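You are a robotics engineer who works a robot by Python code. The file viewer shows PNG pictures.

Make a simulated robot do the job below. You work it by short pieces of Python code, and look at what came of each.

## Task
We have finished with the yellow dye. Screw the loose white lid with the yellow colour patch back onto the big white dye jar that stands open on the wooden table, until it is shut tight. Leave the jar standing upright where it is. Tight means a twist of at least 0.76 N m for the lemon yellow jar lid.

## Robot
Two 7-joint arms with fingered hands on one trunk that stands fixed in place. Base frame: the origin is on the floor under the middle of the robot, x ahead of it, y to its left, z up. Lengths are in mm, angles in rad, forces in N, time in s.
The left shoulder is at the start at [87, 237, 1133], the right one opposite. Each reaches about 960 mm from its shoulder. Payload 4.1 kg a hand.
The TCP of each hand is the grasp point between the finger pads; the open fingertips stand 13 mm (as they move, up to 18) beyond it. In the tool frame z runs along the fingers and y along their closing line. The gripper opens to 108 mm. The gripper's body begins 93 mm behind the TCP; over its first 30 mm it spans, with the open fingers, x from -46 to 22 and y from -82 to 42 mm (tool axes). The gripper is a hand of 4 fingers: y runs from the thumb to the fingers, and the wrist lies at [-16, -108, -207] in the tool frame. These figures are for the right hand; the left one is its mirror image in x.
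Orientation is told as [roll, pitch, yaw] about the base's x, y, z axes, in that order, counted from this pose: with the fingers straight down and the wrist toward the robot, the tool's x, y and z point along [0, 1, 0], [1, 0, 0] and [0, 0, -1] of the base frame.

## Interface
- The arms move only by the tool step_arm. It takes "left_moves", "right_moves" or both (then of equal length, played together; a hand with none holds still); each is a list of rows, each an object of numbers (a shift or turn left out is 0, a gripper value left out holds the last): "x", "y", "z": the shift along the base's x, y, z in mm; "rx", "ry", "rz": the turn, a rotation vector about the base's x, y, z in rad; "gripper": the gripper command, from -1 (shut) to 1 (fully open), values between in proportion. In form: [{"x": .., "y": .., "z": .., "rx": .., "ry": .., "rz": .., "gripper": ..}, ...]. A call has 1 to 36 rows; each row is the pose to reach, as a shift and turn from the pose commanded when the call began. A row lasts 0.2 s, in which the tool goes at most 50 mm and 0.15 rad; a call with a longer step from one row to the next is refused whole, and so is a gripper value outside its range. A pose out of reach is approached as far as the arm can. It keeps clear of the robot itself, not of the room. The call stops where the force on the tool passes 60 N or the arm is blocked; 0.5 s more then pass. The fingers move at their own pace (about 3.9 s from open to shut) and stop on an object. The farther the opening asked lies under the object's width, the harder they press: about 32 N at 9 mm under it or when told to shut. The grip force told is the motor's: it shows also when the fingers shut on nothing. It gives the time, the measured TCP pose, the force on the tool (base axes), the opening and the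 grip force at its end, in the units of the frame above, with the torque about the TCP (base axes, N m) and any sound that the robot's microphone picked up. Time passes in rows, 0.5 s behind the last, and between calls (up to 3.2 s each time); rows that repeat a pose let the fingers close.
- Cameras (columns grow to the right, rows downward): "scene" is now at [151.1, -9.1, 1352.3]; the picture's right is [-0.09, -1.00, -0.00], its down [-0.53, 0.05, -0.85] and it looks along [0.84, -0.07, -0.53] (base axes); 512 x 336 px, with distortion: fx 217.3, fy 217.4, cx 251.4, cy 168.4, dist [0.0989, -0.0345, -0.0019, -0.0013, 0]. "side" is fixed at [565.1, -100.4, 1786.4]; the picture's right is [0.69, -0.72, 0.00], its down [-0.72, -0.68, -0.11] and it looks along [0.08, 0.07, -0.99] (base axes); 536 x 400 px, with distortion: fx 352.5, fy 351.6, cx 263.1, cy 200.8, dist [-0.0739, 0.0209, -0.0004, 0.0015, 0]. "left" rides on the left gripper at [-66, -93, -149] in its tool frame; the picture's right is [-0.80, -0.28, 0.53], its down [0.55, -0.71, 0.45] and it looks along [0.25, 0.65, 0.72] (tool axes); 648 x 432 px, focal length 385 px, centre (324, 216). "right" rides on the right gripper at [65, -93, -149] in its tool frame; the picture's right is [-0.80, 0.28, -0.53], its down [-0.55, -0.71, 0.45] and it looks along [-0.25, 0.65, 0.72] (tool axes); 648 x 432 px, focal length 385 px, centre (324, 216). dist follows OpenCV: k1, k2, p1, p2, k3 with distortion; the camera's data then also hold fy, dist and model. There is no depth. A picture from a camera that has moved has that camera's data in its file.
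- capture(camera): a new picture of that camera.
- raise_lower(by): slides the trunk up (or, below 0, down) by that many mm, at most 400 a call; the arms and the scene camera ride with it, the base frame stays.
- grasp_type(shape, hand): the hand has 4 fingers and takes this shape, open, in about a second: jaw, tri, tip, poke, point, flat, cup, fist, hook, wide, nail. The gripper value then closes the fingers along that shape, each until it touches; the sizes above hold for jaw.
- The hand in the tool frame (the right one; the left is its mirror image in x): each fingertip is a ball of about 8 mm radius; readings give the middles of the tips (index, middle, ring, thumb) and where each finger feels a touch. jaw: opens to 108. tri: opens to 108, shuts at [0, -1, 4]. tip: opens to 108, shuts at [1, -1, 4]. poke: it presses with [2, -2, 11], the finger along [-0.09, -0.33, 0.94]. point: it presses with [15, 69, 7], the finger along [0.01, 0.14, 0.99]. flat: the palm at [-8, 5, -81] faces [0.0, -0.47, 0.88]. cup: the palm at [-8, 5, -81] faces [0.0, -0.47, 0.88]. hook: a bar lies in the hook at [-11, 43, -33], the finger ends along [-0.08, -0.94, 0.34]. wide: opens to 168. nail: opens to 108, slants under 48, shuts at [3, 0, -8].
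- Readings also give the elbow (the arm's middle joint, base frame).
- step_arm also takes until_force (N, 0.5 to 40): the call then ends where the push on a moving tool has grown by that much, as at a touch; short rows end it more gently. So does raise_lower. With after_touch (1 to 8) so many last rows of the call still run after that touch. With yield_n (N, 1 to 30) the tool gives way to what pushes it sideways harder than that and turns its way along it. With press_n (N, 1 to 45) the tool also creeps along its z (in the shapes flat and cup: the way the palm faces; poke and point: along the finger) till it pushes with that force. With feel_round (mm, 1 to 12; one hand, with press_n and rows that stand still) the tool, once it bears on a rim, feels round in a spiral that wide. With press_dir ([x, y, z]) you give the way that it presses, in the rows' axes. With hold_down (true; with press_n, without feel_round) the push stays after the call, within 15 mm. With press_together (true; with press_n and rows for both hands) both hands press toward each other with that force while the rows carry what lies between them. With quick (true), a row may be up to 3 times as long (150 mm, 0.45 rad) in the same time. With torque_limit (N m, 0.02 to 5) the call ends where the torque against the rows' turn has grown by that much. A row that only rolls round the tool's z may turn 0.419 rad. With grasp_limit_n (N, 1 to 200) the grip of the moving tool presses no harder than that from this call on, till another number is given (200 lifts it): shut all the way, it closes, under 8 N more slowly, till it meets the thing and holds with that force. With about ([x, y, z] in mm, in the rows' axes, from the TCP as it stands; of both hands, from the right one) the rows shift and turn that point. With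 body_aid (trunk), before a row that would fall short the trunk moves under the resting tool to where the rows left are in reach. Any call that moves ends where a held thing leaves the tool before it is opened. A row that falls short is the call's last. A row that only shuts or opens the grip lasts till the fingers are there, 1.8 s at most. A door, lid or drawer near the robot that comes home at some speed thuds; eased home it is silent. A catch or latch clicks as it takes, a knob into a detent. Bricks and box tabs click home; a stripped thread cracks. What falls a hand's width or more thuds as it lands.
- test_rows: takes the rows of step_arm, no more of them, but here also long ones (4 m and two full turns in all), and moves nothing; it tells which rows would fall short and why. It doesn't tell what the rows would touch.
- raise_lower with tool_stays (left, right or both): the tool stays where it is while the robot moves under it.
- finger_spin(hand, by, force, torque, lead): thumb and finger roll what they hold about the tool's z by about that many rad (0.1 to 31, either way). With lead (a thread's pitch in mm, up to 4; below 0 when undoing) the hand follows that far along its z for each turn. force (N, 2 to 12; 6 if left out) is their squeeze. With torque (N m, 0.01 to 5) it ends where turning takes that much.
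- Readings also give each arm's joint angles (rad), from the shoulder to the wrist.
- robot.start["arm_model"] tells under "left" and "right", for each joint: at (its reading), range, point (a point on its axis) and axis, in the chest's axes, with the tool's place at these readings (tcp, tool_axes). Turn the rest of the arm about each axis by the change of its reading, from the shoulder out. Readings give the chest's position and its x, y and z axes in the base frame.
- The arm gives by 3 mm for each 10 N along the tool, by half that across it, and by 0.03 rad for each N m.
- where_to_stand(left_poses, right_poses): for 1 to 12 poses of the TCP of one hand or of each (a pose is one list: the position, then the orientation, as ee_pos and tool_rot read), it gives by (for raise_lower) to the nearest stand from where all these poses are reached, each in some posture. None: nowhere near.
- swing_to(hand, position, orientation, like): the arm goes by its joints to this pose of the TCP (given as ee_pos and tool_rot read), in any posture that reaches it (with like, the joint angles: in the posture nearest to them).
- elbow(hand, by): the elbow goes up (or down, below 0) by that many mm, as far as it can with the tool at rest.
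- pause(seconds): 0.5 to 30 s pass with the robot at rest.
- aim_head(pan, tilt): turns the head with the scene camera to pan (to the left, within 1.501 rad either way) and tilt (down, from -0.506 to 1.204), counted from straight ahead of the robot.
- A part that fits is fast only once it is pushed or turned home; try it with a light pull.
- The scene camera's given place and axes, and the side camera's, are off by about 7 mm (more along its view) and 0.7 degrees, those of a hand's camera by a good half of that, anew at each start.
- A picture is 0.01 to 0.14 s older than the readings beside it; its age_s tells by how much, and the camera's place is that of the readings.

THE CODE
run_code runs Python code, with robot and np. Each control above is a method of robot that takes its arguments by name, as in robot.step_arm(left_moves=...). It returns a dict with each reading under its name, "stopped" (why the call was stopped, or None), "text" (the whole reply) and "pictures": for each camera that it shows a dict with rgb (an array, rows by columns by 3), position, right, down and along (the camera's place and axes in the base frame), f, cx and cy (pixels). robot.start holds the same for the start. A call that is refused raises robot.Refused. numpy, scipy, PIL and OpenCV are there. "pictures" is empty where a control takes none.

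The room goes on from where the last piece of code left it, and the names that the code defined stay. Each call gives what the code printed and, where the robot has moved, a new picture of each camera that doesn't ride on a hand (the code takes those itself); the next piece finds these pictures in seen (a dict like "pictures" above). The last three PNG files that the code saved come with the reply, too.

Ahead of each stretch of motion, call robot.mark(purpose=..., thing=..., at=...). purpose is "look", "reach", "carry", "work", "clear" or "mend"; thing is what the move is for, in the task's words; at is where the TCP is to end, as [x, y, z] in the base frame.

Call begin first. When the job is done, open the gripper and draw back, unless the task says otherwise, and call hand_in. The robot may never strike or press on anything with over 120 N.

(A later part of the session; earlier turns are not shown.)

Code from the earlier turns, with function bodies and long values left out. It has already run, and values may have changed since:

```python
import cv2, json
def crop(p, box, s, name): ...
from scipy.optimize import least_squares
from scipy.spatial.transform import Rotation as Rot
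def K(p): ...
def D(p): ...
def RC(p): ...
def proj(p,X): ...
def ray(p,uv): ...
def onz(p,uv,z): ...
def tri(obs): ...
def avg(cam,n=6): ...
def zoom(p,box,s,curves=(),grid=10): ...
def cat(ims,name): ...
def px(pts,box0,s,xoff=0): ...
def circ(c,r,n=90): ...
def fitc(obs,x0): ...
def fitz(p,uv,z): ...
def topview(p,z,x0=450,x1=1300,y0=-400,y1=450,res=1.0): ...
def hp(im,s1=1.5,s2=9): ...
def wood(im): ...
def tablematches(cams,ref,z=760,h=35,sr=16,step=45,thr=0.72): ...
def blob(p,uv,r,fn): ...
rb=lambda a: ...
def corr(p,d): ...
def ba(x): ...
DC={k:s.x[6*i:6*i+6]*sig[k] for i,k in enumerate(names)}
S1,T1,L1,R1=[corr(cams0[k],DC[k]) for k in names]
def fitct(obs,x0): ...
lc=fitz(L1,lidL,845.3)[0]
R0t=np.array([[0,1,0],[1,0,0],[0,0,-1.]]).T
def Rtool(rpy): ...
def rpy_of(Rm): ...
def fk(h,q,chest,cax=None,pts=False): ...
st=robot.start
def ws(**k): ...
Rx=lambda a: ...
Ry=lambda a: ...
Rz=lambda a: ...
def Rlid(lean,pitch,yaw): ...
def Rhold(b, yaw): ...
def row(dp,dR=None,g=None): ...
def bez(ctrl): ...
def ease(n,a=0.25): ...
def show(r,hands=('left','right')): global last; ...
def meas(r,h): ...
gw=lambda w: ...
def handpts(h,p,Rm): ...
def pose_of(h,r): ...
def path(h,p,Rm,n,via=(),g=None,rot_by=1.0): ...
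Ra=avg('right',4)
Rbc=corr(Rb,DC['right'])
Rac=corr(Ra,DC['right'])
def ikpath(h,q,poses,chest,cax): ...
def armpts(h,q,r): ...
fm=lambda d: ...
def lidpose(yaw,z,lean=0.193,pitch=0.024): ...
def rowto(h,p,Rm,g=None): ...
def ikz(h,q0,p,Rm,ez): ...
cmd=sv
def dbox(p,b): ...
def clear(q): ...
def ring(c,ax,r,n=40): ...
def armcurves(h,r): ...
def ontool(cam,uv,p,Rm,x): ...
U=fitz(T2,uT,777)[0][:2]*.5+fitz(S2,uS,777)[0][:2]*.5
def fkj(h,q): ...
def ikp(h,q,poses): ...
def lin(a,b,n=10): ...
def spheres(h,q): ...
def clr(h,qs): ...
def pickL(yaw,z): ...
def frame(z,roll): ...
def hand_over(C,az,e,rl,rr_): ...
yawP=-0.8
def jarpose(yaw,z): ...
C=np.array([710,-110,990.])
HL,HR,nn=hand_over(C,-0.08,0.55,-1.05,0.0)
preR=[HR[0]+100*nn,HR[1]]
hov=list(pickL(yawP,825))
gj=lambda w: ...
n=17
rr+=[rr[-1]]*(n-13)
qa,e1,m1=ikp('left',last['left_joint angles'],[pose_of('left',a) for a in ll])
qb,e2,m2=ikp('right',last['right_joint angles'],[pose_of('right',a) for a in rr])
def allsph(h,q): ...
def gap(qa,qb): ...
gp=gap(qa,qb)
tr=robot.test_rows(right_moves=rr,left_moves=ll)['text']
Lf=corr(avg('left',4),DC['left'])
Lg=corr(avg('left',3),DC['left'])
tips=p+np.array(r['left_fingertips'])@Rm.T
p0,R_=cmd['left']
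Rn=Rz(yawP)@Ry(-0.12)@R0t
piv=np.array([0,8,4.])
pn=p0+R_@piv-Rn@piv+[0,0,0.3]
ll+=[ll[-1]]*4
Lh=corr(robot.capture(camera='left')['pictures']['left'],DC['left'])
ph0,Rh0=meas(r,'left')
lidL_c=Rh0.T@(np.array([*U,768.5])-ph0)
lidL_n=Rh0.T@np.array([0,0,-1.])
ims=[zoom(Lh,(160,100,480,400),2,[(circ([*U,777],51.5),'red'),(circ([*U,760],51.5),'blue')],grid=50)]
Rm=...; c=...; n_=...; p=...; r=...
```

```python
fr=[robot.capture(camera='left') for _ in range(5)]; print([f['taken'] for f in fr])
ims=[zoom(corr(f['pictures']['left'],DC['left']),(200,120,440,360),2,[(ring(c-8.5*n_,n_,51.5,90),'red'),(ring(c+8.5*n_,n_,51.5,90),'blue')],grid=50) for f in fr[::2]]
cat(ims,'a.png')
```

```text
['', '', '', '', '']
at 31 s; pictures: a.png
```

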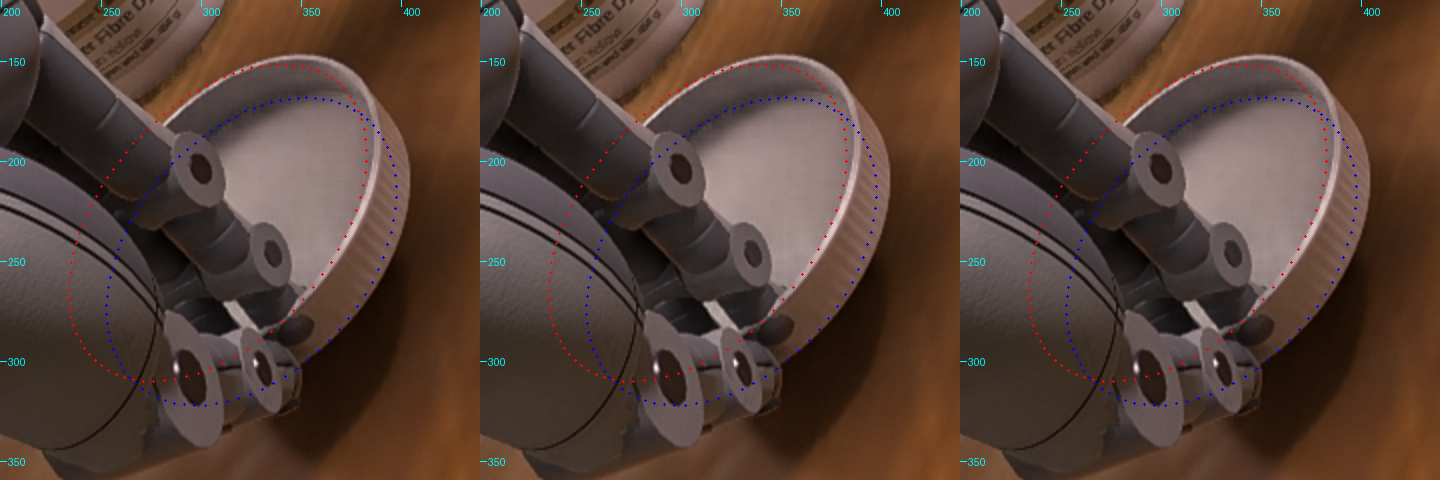

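```python
lidL_c=lidL_c+[-3.5,0,0]; print(lidL_c,lidL_n)
GL=R0t.T@Ry(-0.12)@R0t
RLh=frame(nn,-1.05)@GL; pLh=C-RLh@lidL_c
def pathc(h,c_t,cT,Rm,n,via=(),g=None,r0=0.,r1=1.):
    p0,Ra=cmd[h]; f=bez([p0+Ra@c_t,*via,cT]); rv=Rot.from_matrix(Rm@Ra.T).as_rotvec()
    tt=np.linspace(0,1,201); Pp=np.array([f(t) for t in tt]); al=np.r_[0,np.cumsum(np.linalg.norm(np.diff(Pp,axis=0),axis=1)+1e-9)]; al/=al[-1]; o=[]
    for s in ease(n,0.2):
        dR=Rot.from_rotvec(rv*np.clip((s-r0)/(r1-r0),0,1)).as_matrix(); o.append(row(f(np.interp(s,al,tt))-dR@Ra@c_t-p0,dR,g))
    return o
def steps(rows):
    a=np.array([[0]*6]+[[r.get(k,0) for k in('x','y','z','rx','ry','rz')] for r in rows]);d=np.diff(a,axis=0);return round(np.linalg.norm(d[:,:3],axis=1).max(),1),round(np.linalg.norm(d[:,3:],axis=1).max(),3)
ll=pathc('left',lidL_c,C,RLh,22,via=[[690,-105,910]])
poses=[pose_of('left',a) for a in ll]
qa,e1,m1=ikp('left',last['left_joint angles'],poses); qr=np.array(last['right_joint angles'])
gp=gap(qa,[qr]*len(qa)); pr,Rr=meas(last,'right'); rt=pr+np.array(last['right_fingertips'])@Rr.T
gl=[int(np.linalg.norm(ring(p+Rm@lidL_c,Rm@lidL_n,52)[:,None]-rt[None],axis=2).min()) for p,Rm in poses]
tr=robot.test_rows(left_moves=ll)['text']; print(steps(ll),e1,m1,[clr('left',[q]) for q in qa],gp,gl,tr)
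assert min(gp)>25 and min(gl)>45 and clr('left',qa)>15 and tr.startswith('every row')
robot.mark(purpose='mend',thing='white lid with the yellow colour patch',at=[float(a) for a in pLh])
r=robot.step_arm(left_moves=ll); show(r); cmd['left']=[pLh,RLh]
Lj=corr(robot.capture(camera='left')['pictures']['left'],DC['left']);Rj=corr(robot.capture(camera='right')['pictures']['right'],DC['right'])
p,Rm=meas(r,'left'); c=p+Rm@lidL_c;n_=Rm@lidL_n; cv=[(ring(c-8.5*n_,n_,51.5,90),'red'),(ring(c+8.5*n_,n_,51.5,90),'blue')]
zoom(Lj,(0,0,648,432),2,cv,grid=50).save('a.png');zoom(Rj,(0,0,648,432),2,cv,grid=50).save('b.png')
```

```text
[-1.6542815  48.67697955 13.21703391] [ 0.00297913 -0.11772635  0.99304161]
(np.float64(13.5), np.float64(0.142)) 0.0011982301470148359 0.5501278405607266 [54, 55, 55, 55, 55, 55, 55, 56, 55, 51, 46, 42, 38, 34, 31, 28, 26, 25, 25, 24, 25, 25] [103, 102, 101, 101, 103, 108, 112, 119, 125, 131, 129, 119, 111, 104, 98, 95, 93, 94, 93, 88, 86, 85] [232, 226, 216, 202, 186, 170, 154, 140, 128, 117, 110, 105, 103, 103, 105, 107, 108, 106, 101, 95, 92, 91] every row is in reach
left fingertips at the last pose, as now bent (base frame): [[695.0, -82.0, 1026.0], [679.0, -86.0, 1016.0], [659.0, -20.0, 981.0], [680.0, -79.0, 1030.0]]
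t: 35.6
left_ee_pos: [683.4, -79.7, 1021.4]
left_tool_rot: [-2.331, 0.885, -0.645]
left_ft_force: [0.6, 1.1, -0.3]
left_ft_torque: [0.03, 0.01, -0.01]
left_grip_width: 0.0
left_finger_force: 22.4
left_shape: tri
left_fingertips: [[-9.0, 3.6, 4.7], [8.7, 2.1, 3.1], [27.6, -4.2, -71.2], [-0.9, -8.5, 2.4]]
left_touch: [[-9.3, 0.6, 6.5], [10.0, -1.8, 0.6], -, [0.6, -3.8, 3.0]]
left_joint angles: [0.902, 0.358, -0.332, 1.855, 1.276, -0.974, 2.45]
left_elbow: [408.1, 310.3, 793.7]
right_ee_pos: [704.7, -185.3, 1044.4]
right_tool_rot: [1.128, -0.094, -0.156]
right_ft_force: [-0.4, 0.9, 0.2]
right_ft_torque: [0.01, 0.02, 0.02]
right_grip_width: 131.0
right_finger_force: 0.1
right_shape: wide
right_fingertips: [[7.6, 73.8, -2.9], [-10.1, 73.7, -3.2], [-27.7, 73.6, -7.3], [-9.0, -72.2, -5.6]]
right_joint angles: [0.894, 0.946, -0.171, 1.588, -1.702, 1.0, -2.131]
right_elbow: [345.6, -503.5, 897.2]
left joints allow a turn about the tool's z of: [6.283, -1.92]
chest position: [3.0, -1.6, 984.7]
chest axes: [[1.0, 0.0, -0.0047], [0.0, 1.0, 0.0011], [0.0047, -0.0011, 1.0]]
at 36 s; pictures: scene, side, a.png, b.png
```

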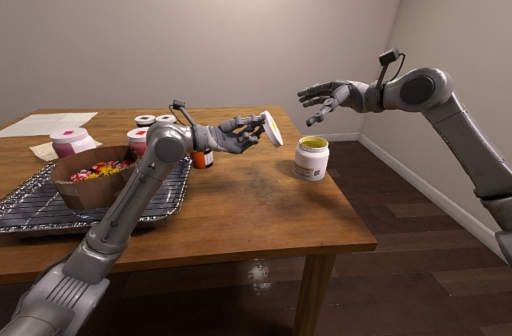

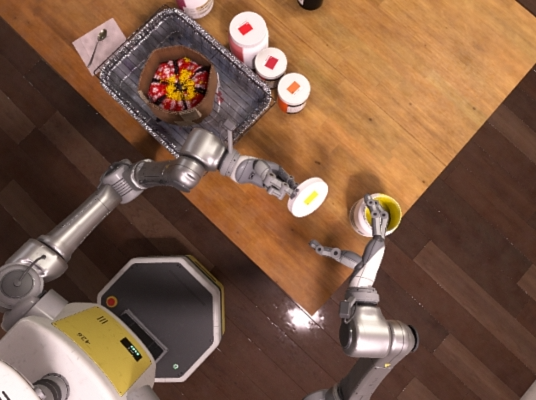

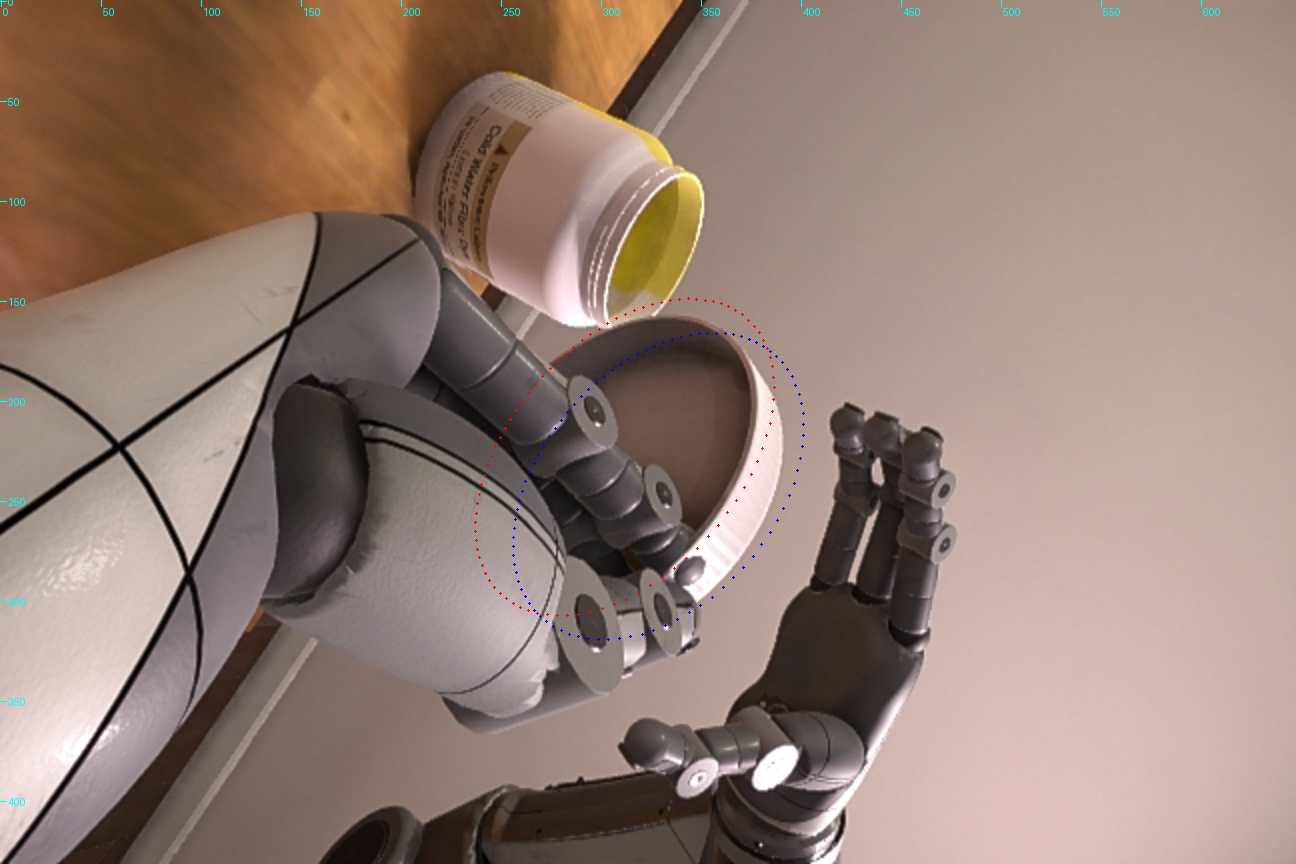

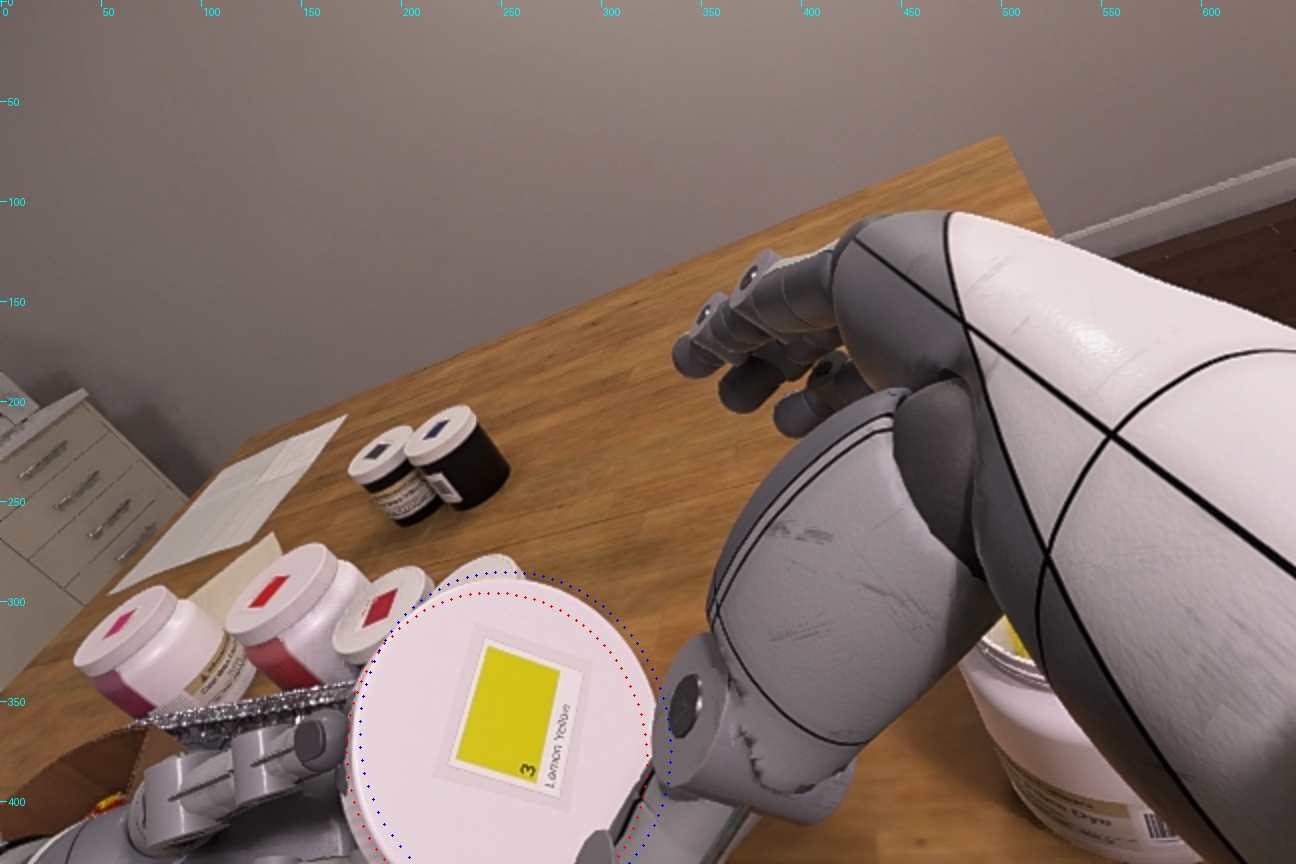

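```python
from scipy.ndimage import map_coordinates
def edge_search(cam,P3,T3,k=4,chan=None,minc=6):
    uv=proj(cam,P3); tv_=proj(cam,P3+0.5*T3)-uv; tv_/=np.linalg.norm(tv_,axis=1)[:,None]; nv=np.c_[-tv_[:,1],tv_[:,0]]
    im=cam['rgb'].astype('f4'); im=[im[...,i] for i in range(3)] if chan is None else [chan(im)]
    ss=np.arange(-k-1,k+1.01,0.25); out=[];ok=[]
    for a,n1,t1 in zip(uv,nv,tv_):
        pr=np.mean([[map_coordinates(g,[a[1]+ss*n1[1]+w*t1[1],a[0]+ss*n1[0]+w*t1[0]],order=1,mode='nearest') for g in im] for w in(-1.5,0,1.5)],0)
        gr=np.linalg.norm(pr[:,8:]-pr[:,:-8],axis=0); i=gr.argmax(); lo,hi=max(0,i-4),min(len(gr),i+5); w=np.clip(gr[lo:hi]-.6*gr[i],0,None)+1e-9
        out.append(a+n1*(ss[4:-4][lo:hi]@w/w.sum())); ok.append(gr[i]>minc and 0<i<len(gr)-1 and 3<a[0]<cam['rgb'].shape[1]-4 and 3<a[1]<cam['rgb'].shape[0]-4)
    return np.array(out),nv,np.array(ok)
def quadfit(cam,c0):
    c0=np.array(c0,float); g=cam['rgb'].astype('f4'); g=g[...,2]; lines=[]
    for i in range(4):
        a,b=c0[i],c0[(i+1)%4]; t=(b-a)/np.linalg.norm(b-a); n1=np.array([-t[1],t[0]]); ss=np.arange(-4,4.01,.25); pts=[]
        for s in np.linspace(.12,.88,15):
            q=a+(b-a)*s; pr=map_coordinates(g,[q[1]+ss*n1[1],q[0]+ss*n1[0]],order=1); gr=np.abs(np.gradient(pr)); w=np.clip(gr-.4*gr.max(),0,None); pts.append(q+n1*(ss@w/w.sum()))
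        vx,vy,x0,y0=cv2.fitLine(np.array(pts,'f4'),cv2.DIST_HUBER,0,.01,.01).ravel(); lines.append(np.cross([x0,y0,1],[x0+vx,y0+vy,1]))
    o=[np.cross(lines[i-1],lines[i]) for i in range(4)]; return np.array([a[:2]/a[2] for a in o])
qb_=quadfit(Rbc,px([(577,549),(646,594),(598,686),(520,638)],(0,0),2))
a=np.linspace(0,2*np.pi,90,endpoint=False); UC=np.c_[np.cos(a),np.sin(a),0*a]; UT=np.c_[-np.sin(a),np.cos(a),0*a]
e_,nv,ok=edge_search(Rbc,np.array([773,215,844.7])+51*UC,UT,3); ok&=(e_[:,1]<295)&(e_[:,0]<352)
e2_,nv,ok2=edge_search(Rac,np.array([773,215,844.7])+51*UC,UT,3)
qa_=quadfit(Rac,px([(484,686),(532,716),(491,793),(439,761)],(0,0),2))
for cam,ee,qq in((Rbc,e_[ok],qb_),(Rac,e2_[ok2],qa_)):
    cc,sd=fitz(cam,ee,844.7); print(cc,sd,np.round(onz(cam,qq,844.7)[:,:2]-cc[:2],2).tolist())
q0=quadfit(L1,px([(935,315),(1058,228),(1143,378),(1015,465)],(330,160),6,750)); print(np.round(onz(L1,q0,845.3)[:,:2]-lc[:2],2).tolist())
Lj=corr(avg('left',4),DC['left']);Rj=corr(avg('right',4),DC['right'])
cat([zoom(Lj,(260,140,410,330),4),zoom(Rj,(150,270,350,432),4)],'a.png')
```

```text
[772.8 215.3  51. ] 0.18 [[22.02, 19.09], [22.76, -7.24], [-13.02, -8.3], [-14.25, 18.1]]
[772.9 213.6  50.9] 0.15 [[21.64, 19.1], [22.36, -6.87], [-13.41, -8.46], [-14.3, 18.14]]
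[[20.96, 18.73], [21.68, -7.1], [-13.24, -8.37], [-14.53, 17.87]]
at 36 s; pictures: a.png
```

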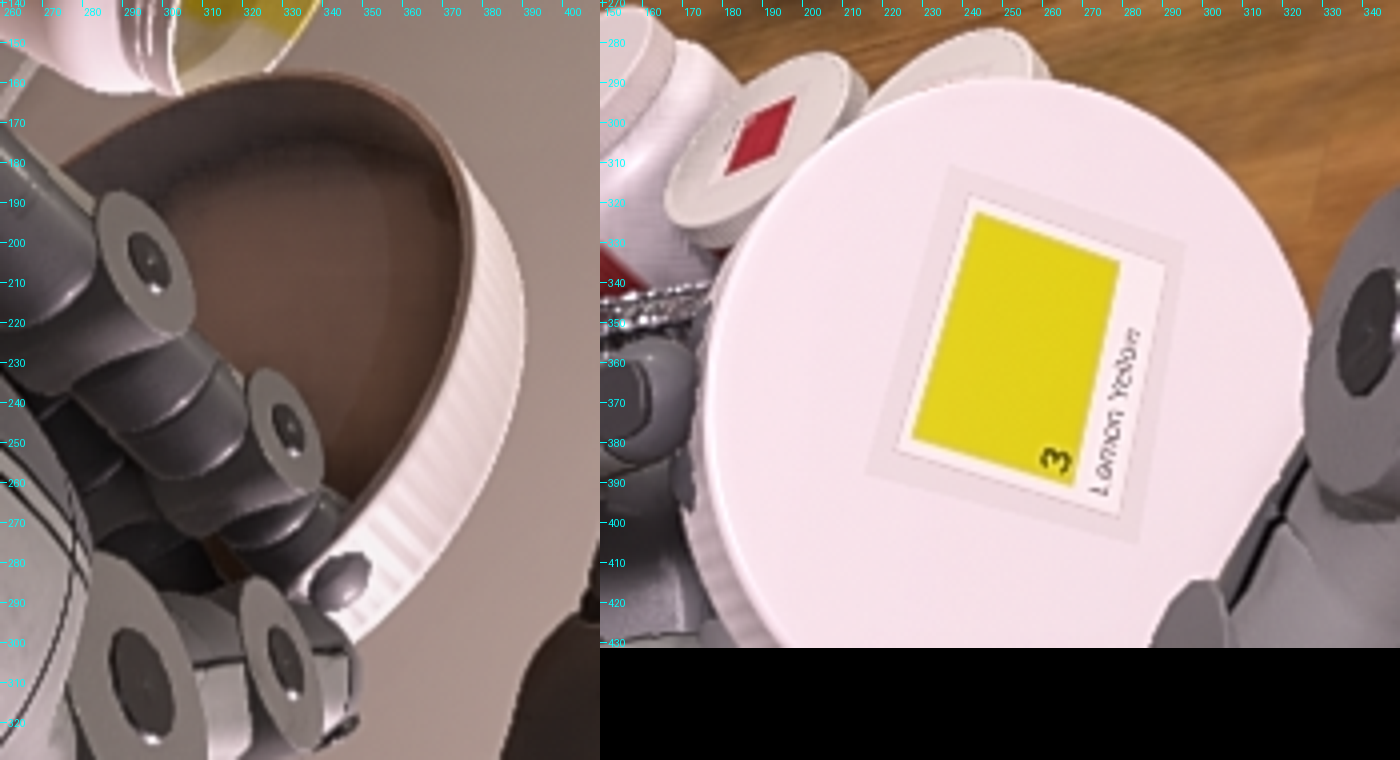

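```python
PQ=np.array([[21.9,19.1,0],[22.6,-7.15,0],[-13.15,-8.35,0],[-14.27,18.1,0]])  # lid frame: origin top centre, z up
def lidfit(T,obs_pts,obs_circ):
    t0,Rr0=T
    def f(x):
        t=t0+x[:3];Rm=Rot.from_rotvec(x[3:]/100).as_matrix()@Rr0;o=[]
        for cam,X,uv in obs_pts:o+=list((proj(cam,t+X@Rm.T)-uv).ravel()*2)
        for cam,uv,z,rad,w in obs_circ:
            d=ray(cam,uv)@Rm;oc=(cam['position']-t)@Rm;W=oc+d*((z-oc[2])/d[:,2])[:,None];o+=list(w*(np.hypot(W[:,0],W[:,1])-rad))
        return np.r_[o,x*0.01]
    s=least_squares(f,np.zeros(6),loss='soft_l1',f_scale=.6); return (t0+s.x[:3],Rot.from_rotvec(s.x[3:]/100).as_matrix()@Rr0),np.std(s.fun)
qj=quadfit(Rj,px([(976,211),(1121,263),(1074,488),(912,437)],(150,270),4,600))
x_=np.array([1.,0,0]);x_-=nn*(x_@nn);x_/=np.linalg.norm(x_); T=(C+8*nn,np.c_[x_,np.cross(nn,x_),nn])
oR=px([(800,168),(870,113),(1010,77),(1150,107),(1250,197),(1305,310),(705,400),(730,550),(780,640)],(150,270),4,600)
T,e=lidfit(T,[(Rj,PQ,qj)],[(Rj,oR,0,51,1)])
e_,nv,ok=edge_search(Rj,T[0]+51*UC@T[1].T,UT@T[1].T,2); ok&=(e_[:,1]<348)
TR,e=lidfit(T,[(Rj,PQ,qj)],[(Rj,e_[ok],0,51,1),(Rj,oR[-3:],0,51,1)]); print('right only',TR[0],TR[1][:,2],e)
rimL=px([(90,145),(200,90),(310,71),(400,98),(460,170),(474,250),(455,360),(405,460),(345,535)],(260,140),4)
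topL=px([(505,230),(526,320),(508,425),(460,530),(400,603),(360,638)],(260,140),4)
TB,e=lidfit(TR,[(Rj,PQ,qj)],[(Rj,e_[ok],0,51,1),(Rj,oR[-3:],0,51,1),(Lj,rimL,-17.3,51.3,1),(Lj,topL,-0.7,51.2,1)]); print('both',TB[0],TB[1][:,2],e,nn)
TL,e=lidfit(TR,[],[(Lj,rimL,-17.3,51.3,1),(Lj,topL,-0.7,51.2,1)]); print('left only',TL[0],TL[1][:,2],e)
def lidcv(T): return [(T[0]+51*UC@T[1].T,'red'),(T[0]+(51.3*UC+[0,0,-17.3])@T[1].T,'blue'),(T[0]+PQ@T[1].T,'lime')]
S3=corr(avg('scene',3),DC['scene']);T3=corr(avg('side',3),DC['side'])
cat([zoom(Lj,(260,140,410,330),3,lidcv(TR)),zoom(Rj,(150,270,350,432),3,lidcv(TR)),zoom(S3,(250,100,295,155),9,lidcv(TR))],'a.png')
```

```text
right only [ 704.68090686 -116.16840944  995.02908865] [-0.11542089 -0.86478586  0.48869564] 0.20592294656487173
both [ 705.62683851 -114.79900233  993.88030794] [-0.12567466 -0.84638498  0.51753101] 1.2197247369573612 [-0.06812924 -0.8497979   0.52268723]
left only [ 702.88326257 -120.30025332  990.87317666] [-0.11795309 -0.86457947  0.48845614] 0.11170667426631686
at 36 s; pictures: a.png
```

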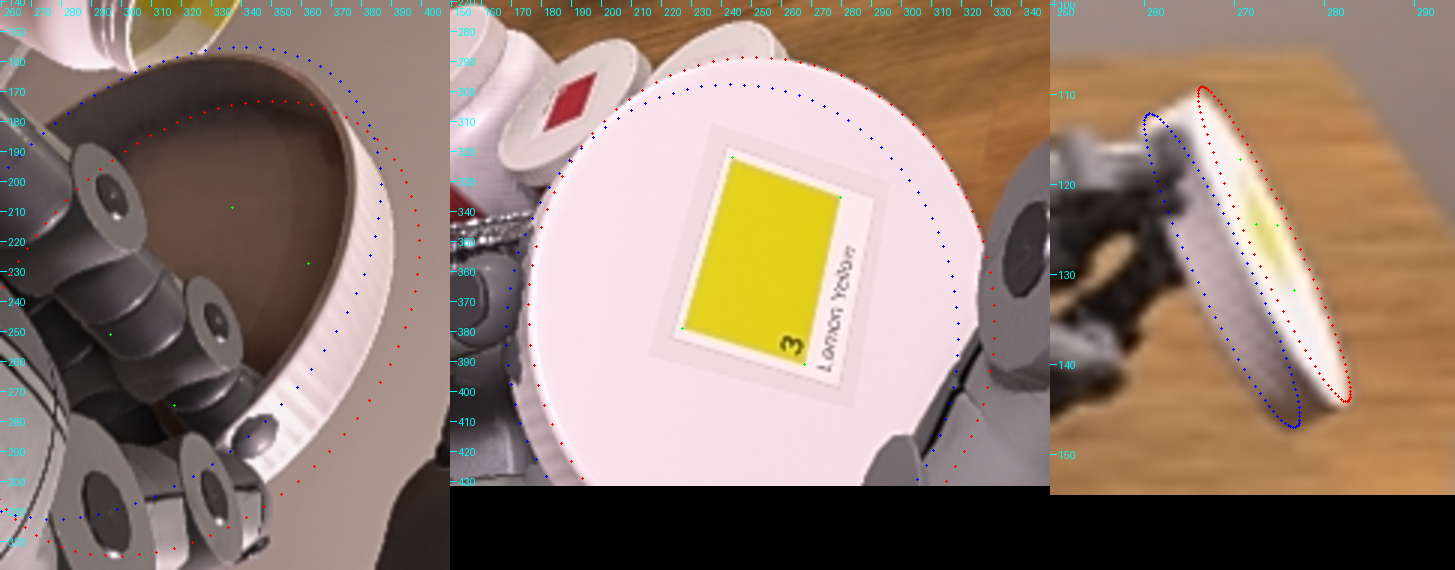

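```python
nL=TR[1][:,2]; GR=R0t.T@Rlid(0.11,0.085,0); B=frame(-nL,0.0)@GR
dn=B.T@(-nL); tp=np.array([[9.5,57,4.3],[-10,61,4],[-27.6,58,0],[-6.8,-61,2]]); print(tp@dn)
o=np.array([-8,4,0.]); o[2]=((tp[:3]@dn).mean()-11.5-o@dn)/dn[2]; print(o,(tp-o)@dn)
pB=TR[0]-B@o; cmd['right']=meas(last,'right')
pl,Rl=meas(last,'left'); lt=pl+np.array(last['left_fingertips'])@Rl.T; print('tip gaps',np.linalg.norm((pB+tp@B.T)[:,None]-lt[None],axis=2).min(1))
rr=path('right',pB,B,8,via=[pB+45*nL],g=gw(122),rot_by=0.6)
tr=robot.test_rows(right_moves=rr)['text']; assert tr.startswith('every row')
robot.mark(purpose='mend',thing='white lid with the yellow colour patch',at=[float(a) for a in pB])
r=robot.step_arm(right_moves=rr); show(r); cmd['right']=[pB,B]; print(pB)
Rk=corr(avg('right',3),DC['right']); Lk=corr(avg('left',3),DC['left']);p,Rm=meas(r,'right'); tips=p+np.array(r['right_fingertips'])@Rm.T
cat([zoom(Rk,(200,140,450,432),3,lidcv(TR)+[(tips,'lime')],grid=20),zoom(Lk,(220,120,450,400),3,grid=20)],'a.png')
```

```text
[-1.61971594 -0.12346862 -1.90512336  7.9032912 ]
[ -8.           4.         -13.38045361] [11.0963867  12.59263402 10.81097928 20.61939384]
tip gaps [71.1420186  83.02859983 91.02939546 47.12243688]
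t: 37.7
left_ee_pos: [684.8, -80.5, 1021.4]
left_tool_rot: [-2.331, 0.887, -0.645]
left_ft_force: [0.7, 0.7, 0.7]
left_ft_torque: [0.01, -0.03, 0.01]
left_grip_width: 0.0
left_finger_force: 22.1
left_shape: tri
left_fingertips: [[-10.3, 2.9, 4.4], [8.7, 2.1, 3.1], [27.6, -4.2, -71.2], [-1.0, -10.0, 2.5]]
left_touch: [[-10.0, -0.8, 4.8], [10.7, -1.5, 1.7], -, [0.3, -5.9, 2.9]]
left_joint angles: [0.904, 0.356, -0.332, 1.854, 1.274, -0.974, 2.452]
left_elbow: [406.6, 309.5, 793.6]
right_ee_pos: [703.8, -99.0, 996.1]
right_tool_rot: [1.172, -0.094, -0.181]
right_ft_force: [1.0, 0.5, -1.0]
right_ft_torque: [-0.04, -0.02, -0.03]
right_grip_width: 120.6
right_finger_force: 0.0
right_shape: wide
right_fingertips: [[7.8, 68.5, 0.2], [-9.7, 68.6, 0.8], [-27.6, 68.5, -4.0], [-7.8, -67.6, -1.8]]
right_joint angles: [0.878, 0.831, -0.279, 1.71, -1.946, 0.892, -1.901]
right_elbow: [363.9, -471.8, 864.3]
right joints allow a turn about the tool's z of: [6.283, -0.524]
chest position: [3.0, -1.3, 984.7]
chest axes: [[1.0, 0.0, -0.0047], [0.0, 1.0, 0.0008], [0.0047, -0.0008, 1.0]]
[ 703.23718543 -100.24242937  996.8499033 ]
at 38 s; pictures: scene, side, a.png
```

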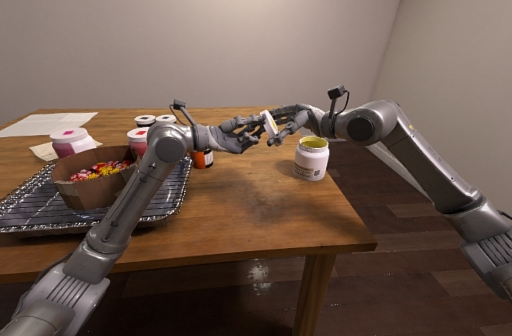

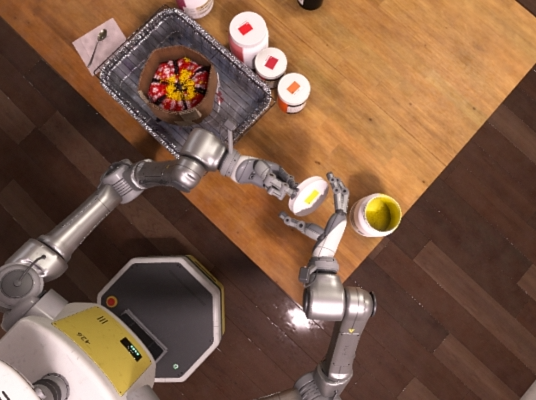

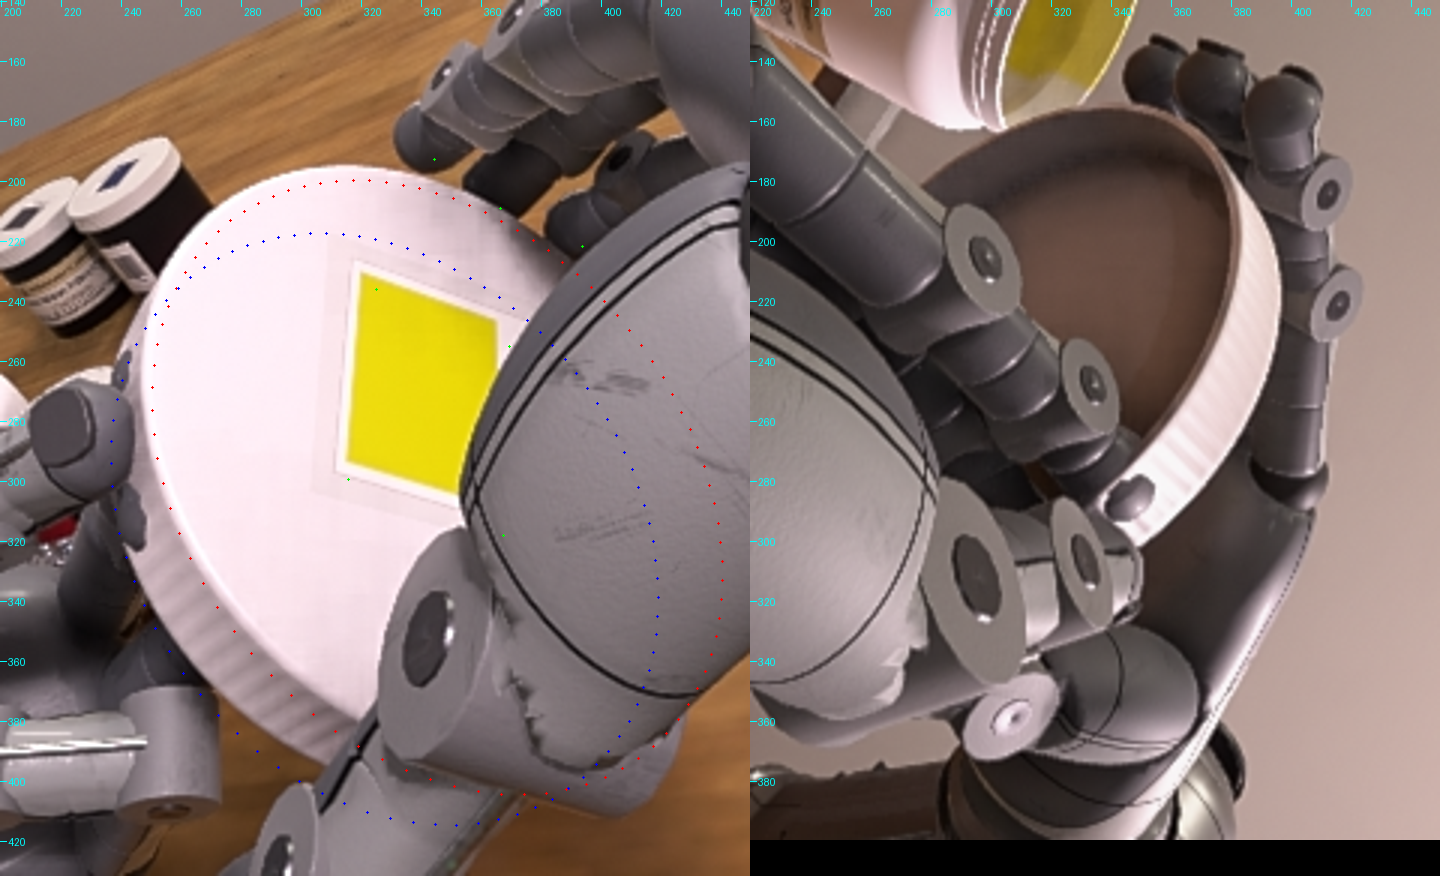

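```python
Rs=Rtool(st['right_tool_rot']); camT=dict(position=np.array([65.3,-93,-149.]),f=385.2,cx=324.,cy=216.)
for k in('right','down','along'): camT[k]=Rs.T@R1[k]
def inT(p): q=dict(camT); q['rgb']=p['rgb']; return q
def balls(cam,tips): return [(ring(np.array(t),np.array(t)-cam['position'],8,24),'lime') for t in tips]
tj=[[7.6,73.8,-2.9],[-10.1,73.7,-3.2],[-27.7,73.6,-7.3]]; tb=[[8.5,71.2,-1.9],[-9.2,71.3,-1.3],[-27.6,71.1,-5.3]]
cat([zoom(inT(p),(320,150,420,240),5,balls(camT,t)) for p,t in((Rj,tj),(Ra,tb),(Rk,last['right_fingertips'][:3]))],'a.png')
def track(img,T,mask,corners=None,k=3,verbose=True):
    cam=inT(img)
    for kk in(k,2):
        oc=[];pts=[]
        for z,rad,mk in mask:
            e_,nv,ok=edge_search(cam,T[0]+(rad*UC+[0,0,z])@T[1].T,UT@T[1].T,kk); ok&=mk(e_[:,0],e_[:,1]); oc.append((e_[ok],z,rad)); pts.append(e_[ok])
        ol=[]
        for i in range(4):
            a,b=PQ[i],PQ[(i+1)%4]; X=a+np.linspace(.1,.9,9)[:,None]*(b-a); t=(b-a)/np.linalg.norm(b-a)
            e_,nv,ok=edge_search(cam,T[0]+X@T[1].T,np.tile(T[1]@t,(9,1)),kk,chan=lambda im:255*im[...,2]/(im[...,0]+8),minc=50)
            ok&=e_[:,0]<np.interp(e_[:,1],[200,240,270,300,315,340],[400,372,355,346,338,322]); ol.append((e_[ok],a,np.array([-t[1],t[0],0]))); pts.append(e_[ok])
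        t0,Rr0=T
        def f(x):
            t=t0+x[:3];Rm=Rot.from_rotvec(x[3:]/100).as_matrix()@Rr0;o=[];c0=(cam['position']-t)@Rm
            def bp(uv,z): d=ray(cam,uv)@Rm; return c0+d*((z-c0[2])/d[:,2])[:,None]
            for uv,z,rad in oc:
                if len(uv):W=bp(uv,z);o+=list(np.hypot(W[:,0],W[:,1])-rad)
            for uv,a,n1 in ol:
                if len(uv):o+=list((bp(uv,0)-a)@n1)
            return np.r_[o,x*.01]
        s=least_squares(f,np.zeros(6),loss='cauchy',f_scale=.4); T=(t0+s.x[:3],Rot.from_rotvec(s.x[3:]/100).as_matrix()@Rr0)
    if verbose: print('lid in tool',np.round(T[0],1),'down',np.round(-T[1][:,2],3),'res',round(np.median(abs(s.fun)),2),len(s.fun))
    return T,np.vstack(pts)
MK=[(0,51,lambda u,v:(v<235)&(u<378)),(-17.3,51.3,lambda u,v:(v>325)&(u<300))]
T=(B.T@(TR[0]-pB),B.T@TR[1])
T,_=lidfit(T,[(inT(Rk),PQ[[0,1,3]],px([(360,271),(498,321),(346,461)],(200,140),3))],[(inT(Rk),px([(200,230),(330,165),(450,185),(570,275),(142,380),(200,580),(300,695)],(200,140),3),0,51,1)])
Tk,pts=track(Rk,T,MK); tipsT=np.array(last['right_fingertips']); w=(tipsT-Tk[0])@Tk[1]; print('depth',-w[:,2],'radius',np.hypot(w[:,0],w[:,1]))
zoom(inT(Rk),(200,140,450,432),3,lidcv(Tk)+[(pts,'yellow')],grid=20).save('b.png')
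```

```text
lid in tool [ -6.9   8.1 -11.3] down [-0.129 -0.11   0.986] res 0.07 66
depth [ 2.82461422  5.67115279  3.26970021 17.79240195] radius [63.15864571 61.50587569 64.18612049 74.19562664]
at 38 s; pictures: a.png, b.png
```

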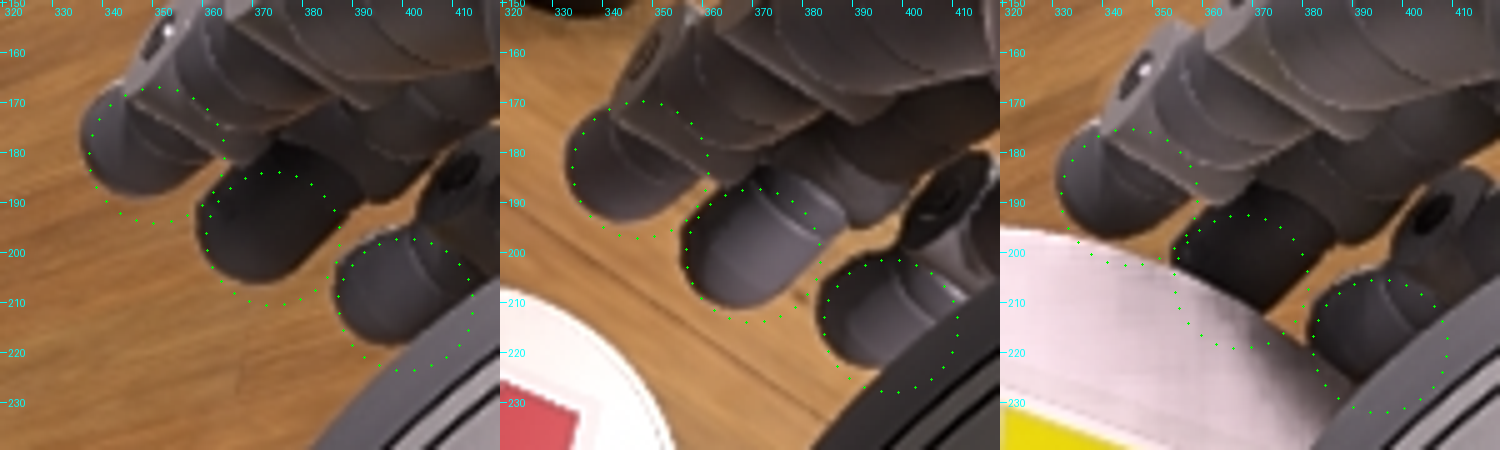

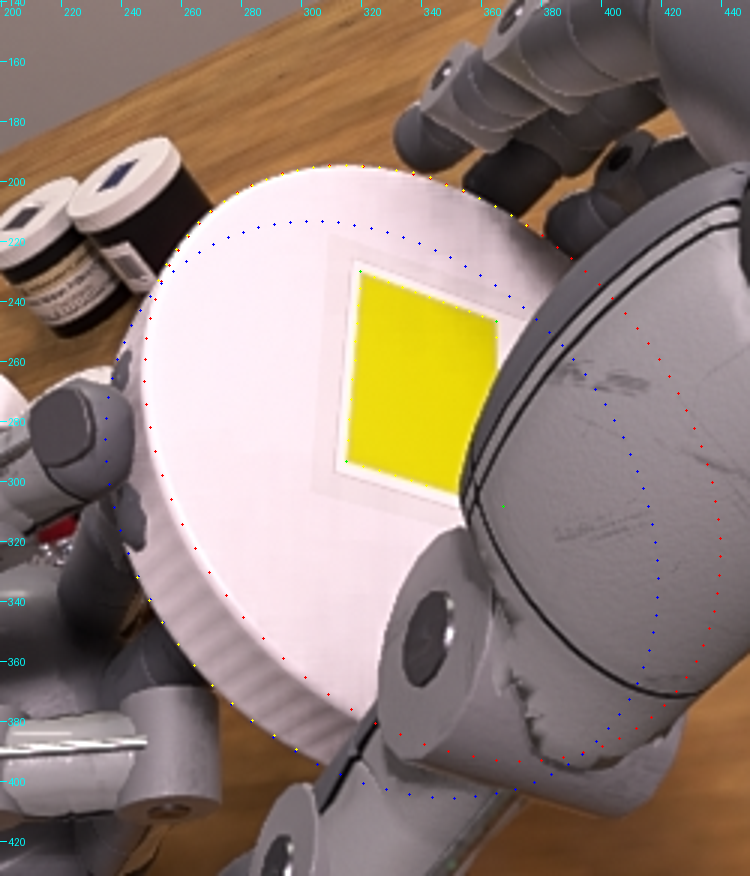

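```python
cT=Tk[0]+[-1.5,-1,0.2]; dT=-Tk[1][:,2]
pc,Rcur=cmd['right']; cW=pc+Rcur@cT; dW=Rcur@dT
def align(a,b):
    v_=np.cross(a,b); s_=np.linalg.norm(v_); return Rot.from_rotvec(v_/max(s_,1e-12)*np.arctan2(s_,a@b)).as_matrix()
Rn=align(Rcur@dn,dW)@Rcur; pn=cW-Rn@(o+[0,0.5,0]); print(Rcur.T@(pn-pc))
rr=path('right',pn,Rn,2); rr[-1]['gripper']=-1.; rr+=[rr[-1]]*4
r=robot.step_arm(right_moves=rr,grasp_limit_n=5); show(r); cmd['right']=[pn,Rn]
Rl_=robot.capture(camera='right')['pictures']['right']; Ll_=robot.capture(camera='left')['pictures']['left']
T=(Rn.T@(pc+Rcur@Tk[0]-pn),Rn.T@Rcur@Tk[1]); Tl,pts=track(Rl_,T,MK,k=7)
w=(np.array(r['right_fingertips'])-Tl[0])@Tl[1]; print('depth',-w[:,2],'radius',np.hypot(w[:,0],w[:,1]))
cat([zoom(inT(Rl_),(200,140,450,432),3,lidcv(Tl)+[(pts,'yellow')],grid=20),zoom(Ll_,(220,120,450,400),3,grid=20)],'a.png')
```

```text
[-0.66606082  2.2721745   2.30957126]
t: 39.4
left_ee_pos: [684.8, -80.1, 1021.3]
left_tool_rot: [-2.333, 0.889, -0.646]
left_ft_force: [1.0, 0.7, -0.8]
left_mean force: [-0.55, 0.72, -0.33]
left_ft_torque: [0.03, 0.03, -0.01]
left_grip_width: 0.0
left_finger_force: 21.9
left_shape: tri
left_fingertips: [[-10.3, 2.9, 4.4], [8.7, 2.1, 3.1], [27.6, -4.2, -71.2], [-1.0, -10.0, 2.5]]
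left_touch: [[-10.0, -0.5, 5.7], [11.4, -2.0, 1.1], -, [-0.2, -4.6, 2.9]]
left_joint angles: [0.904, 0.358, -0.332, 1.854, 1.274, -0.976, 2.454]
left_elbow: [406.6, 309.5, 793.6]
right_ee_pos: [705.6, -98.3, 996.1]
right_tool_rot: [1.154, -0.084, -0.155]
right_ft_force: [0.3, -1.2, -0.3]
right_mean force: [0.29, -0.62, 0.42]
right_ft_torque: [-0.01, -0.01, 0.02]
right_grip_width: 106.5
right_finger_force: 5.2
right_shape: wide
right_fingertips: [[9.7, 58.2, 5.2], [-9.9, 58.8, 5.0], [-28.5, 54.1, -0.3], [-7.4, -60.7, 1.9]]
right_touch: [[7.6, 49.7, -8.8], [-11.4, 52.7, 4.2], [-26.0, 48.3, 0.1], [-5.5, -48.1, -17.6]]
right_joint angles: [0.895, 0.831, -0.29, 1.679, -1.906, 0.906, -1.946]
right_elbow: [367.4, -470.2, 869.6]
right joints allow a turn about the tool's z of: [6.283, -0.524]
chest position: [3.0, -1.3, 984.7]
chest axes: [[1.0, 0.0, -0.0047], [0.0, 1.0, 0.0008], [0.0047, -0.0008, 1.0]]
lid in tool [ -6.8   4.8 -12.6] down [-0.11  -0.093  0.99 ] res 0.06 64
depth [10.87105783 12.7696248  10.00551593 20.56483574] radius [57.66455323 55.44583988 54.34343427 63.86636219]
at 39 s; pictures: scene, side, a.png
```

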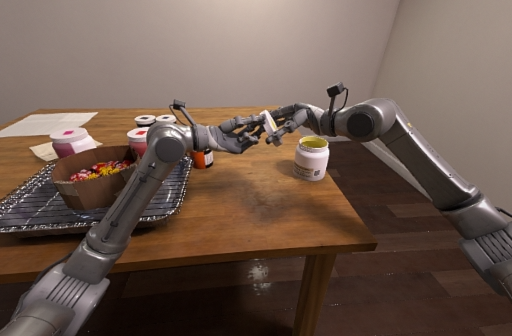

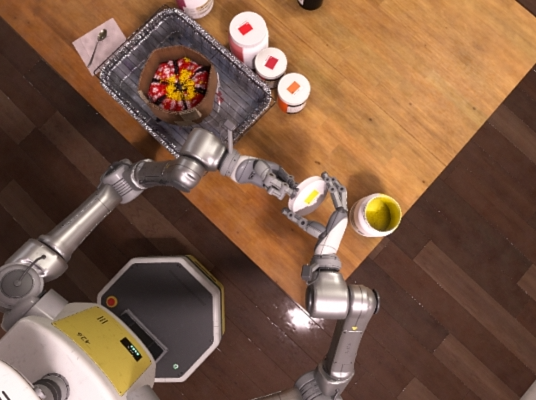

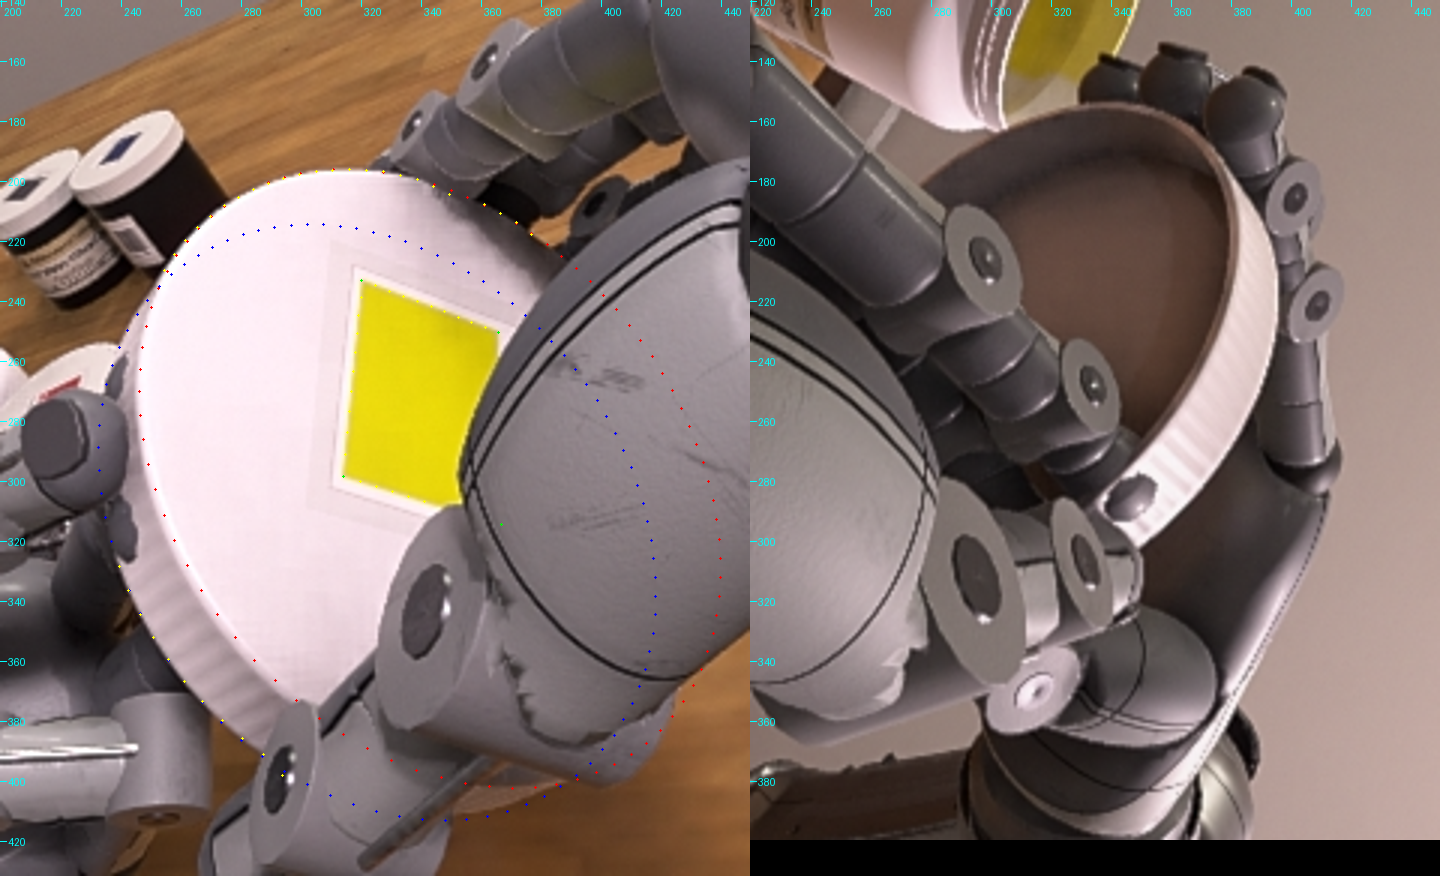

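```python
r=robot.step_arm(left_moves=[row([0,0,0],g=gj(15))]*4); show(r)
fr=[robot.capture(camera='right')['pictures']['right'] for _ in range(4)]
T=Tl;Ts=[]
for f in fr:
    T,pts=track(f,T,MK,k=6);Ts.append(T)
w=(np.array(r['right_fingertips'])-T[0])@T[1]; print('depth',-w[:,2],'radius',np.hypot(w[:,0],w[:,1]))
if -w[3,2]<16 or -w[1,2]<8:
    print('slipping: pinch again'); r=robot.step_arm(left_moves=[row([0,0,0],g=-1)]*3); show(r)
Tm=T
cat([zoom(inT(fr[-1]),(200,140,450,432),3,lidcv(T)+[(pts,'yellow')],grid=20),zoom(robot.capture(camera='left')['pictures']['left'],(220,120,450,400),3,grid=20)],'a.png')
```

```text
t: 41.1
left_ee_pos: [684.9, -80.3, 1021.4]
left_tool_rot: [-2.332, 0.888, -0.646]
left_ft_force: [0.4, 0.9, -0.2]
left_mean force: [-0.41, 0.44, -0.03]
left_ft_torque: [0.0, -0.02, -0.02]
left_grip_width: 17.3
left_finger_force: 0.0
left_shape: tri
left_fingertips: [[-10.7, 15.2, 4.2], [9.9, 14.7, 3.8], [27.8, -7.0, -59.6], [-0.3, -17.0, 2.9]]
left_touch: [-, [13.9, 12.9, 12.9], -, -]
left_joint angles: [0.904, 0.356, -0.332, 1.854, 1.274, -0.974, 2.452]
left_elbow: [406.6, 309.5, 793.6]
right_ee_pos: [705.4, -98.1, 996.1]
right_tool_rot: [1.154, -0.084, -0.153]
right_ft_force: [0.6, -0.7, -0.3]
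right_mean force: [0.25, -0.58, 0.1]
right_ft_torque: [0.03, 0.01, 0.01]
right_grip_width: 101.2
right_finger_force: 4.8
right_shape: wide
right_fingertips: [[9.1, 57.2, 5.5], [-10.4, 58.2, 4.7], [-28.0, 54.3, 0.3], [-7.8, -60.3, 2.2]]
right_touch: [[6.8, 48.7, -8.9], [-10.6, 52.2, 4.0], [-26.4, 47.7, -0.6], [-5.8, -51.2, -13.4]]
right_joint angles: [0.895, 0.831, -0.29, 1.679, -1.906, 0.906, -1.946]
right_elbow: [367.4, -470.2, 869.6]
left joints allow a turn about the tool's z of: [6.283, -1.92]
chest position: [3.0, -1.3, 984.7]
chest axes: [[1.0, 0.0, -0.0047], [0.0, 1.0, 0.0008], [0.0047, -0.0008, 1.0]]
lid in tool [ -7.    4.1 -12.7] down [-0.107 -0.101  0.989] res 0.06 62
lid in tool [ -7.    4.1 -12.7] down [-0.107 -0.101  0.989] res 0.06 62
lid in tool [ -7.    4.1 -12.8] down [-0.107 -0.102  0.989] res 0.06 63
lid in tool [ -7.    4.1 -12.8] down [-0.107 -0.102  0.989] res 0.05 62
depth [10.95875287 12.14320716 10.06501949 21.49475233] radius [57.36387108 55.64263226 55.06543118 62.54653438]
at 41 s; pictures: scene, side, a.png
```

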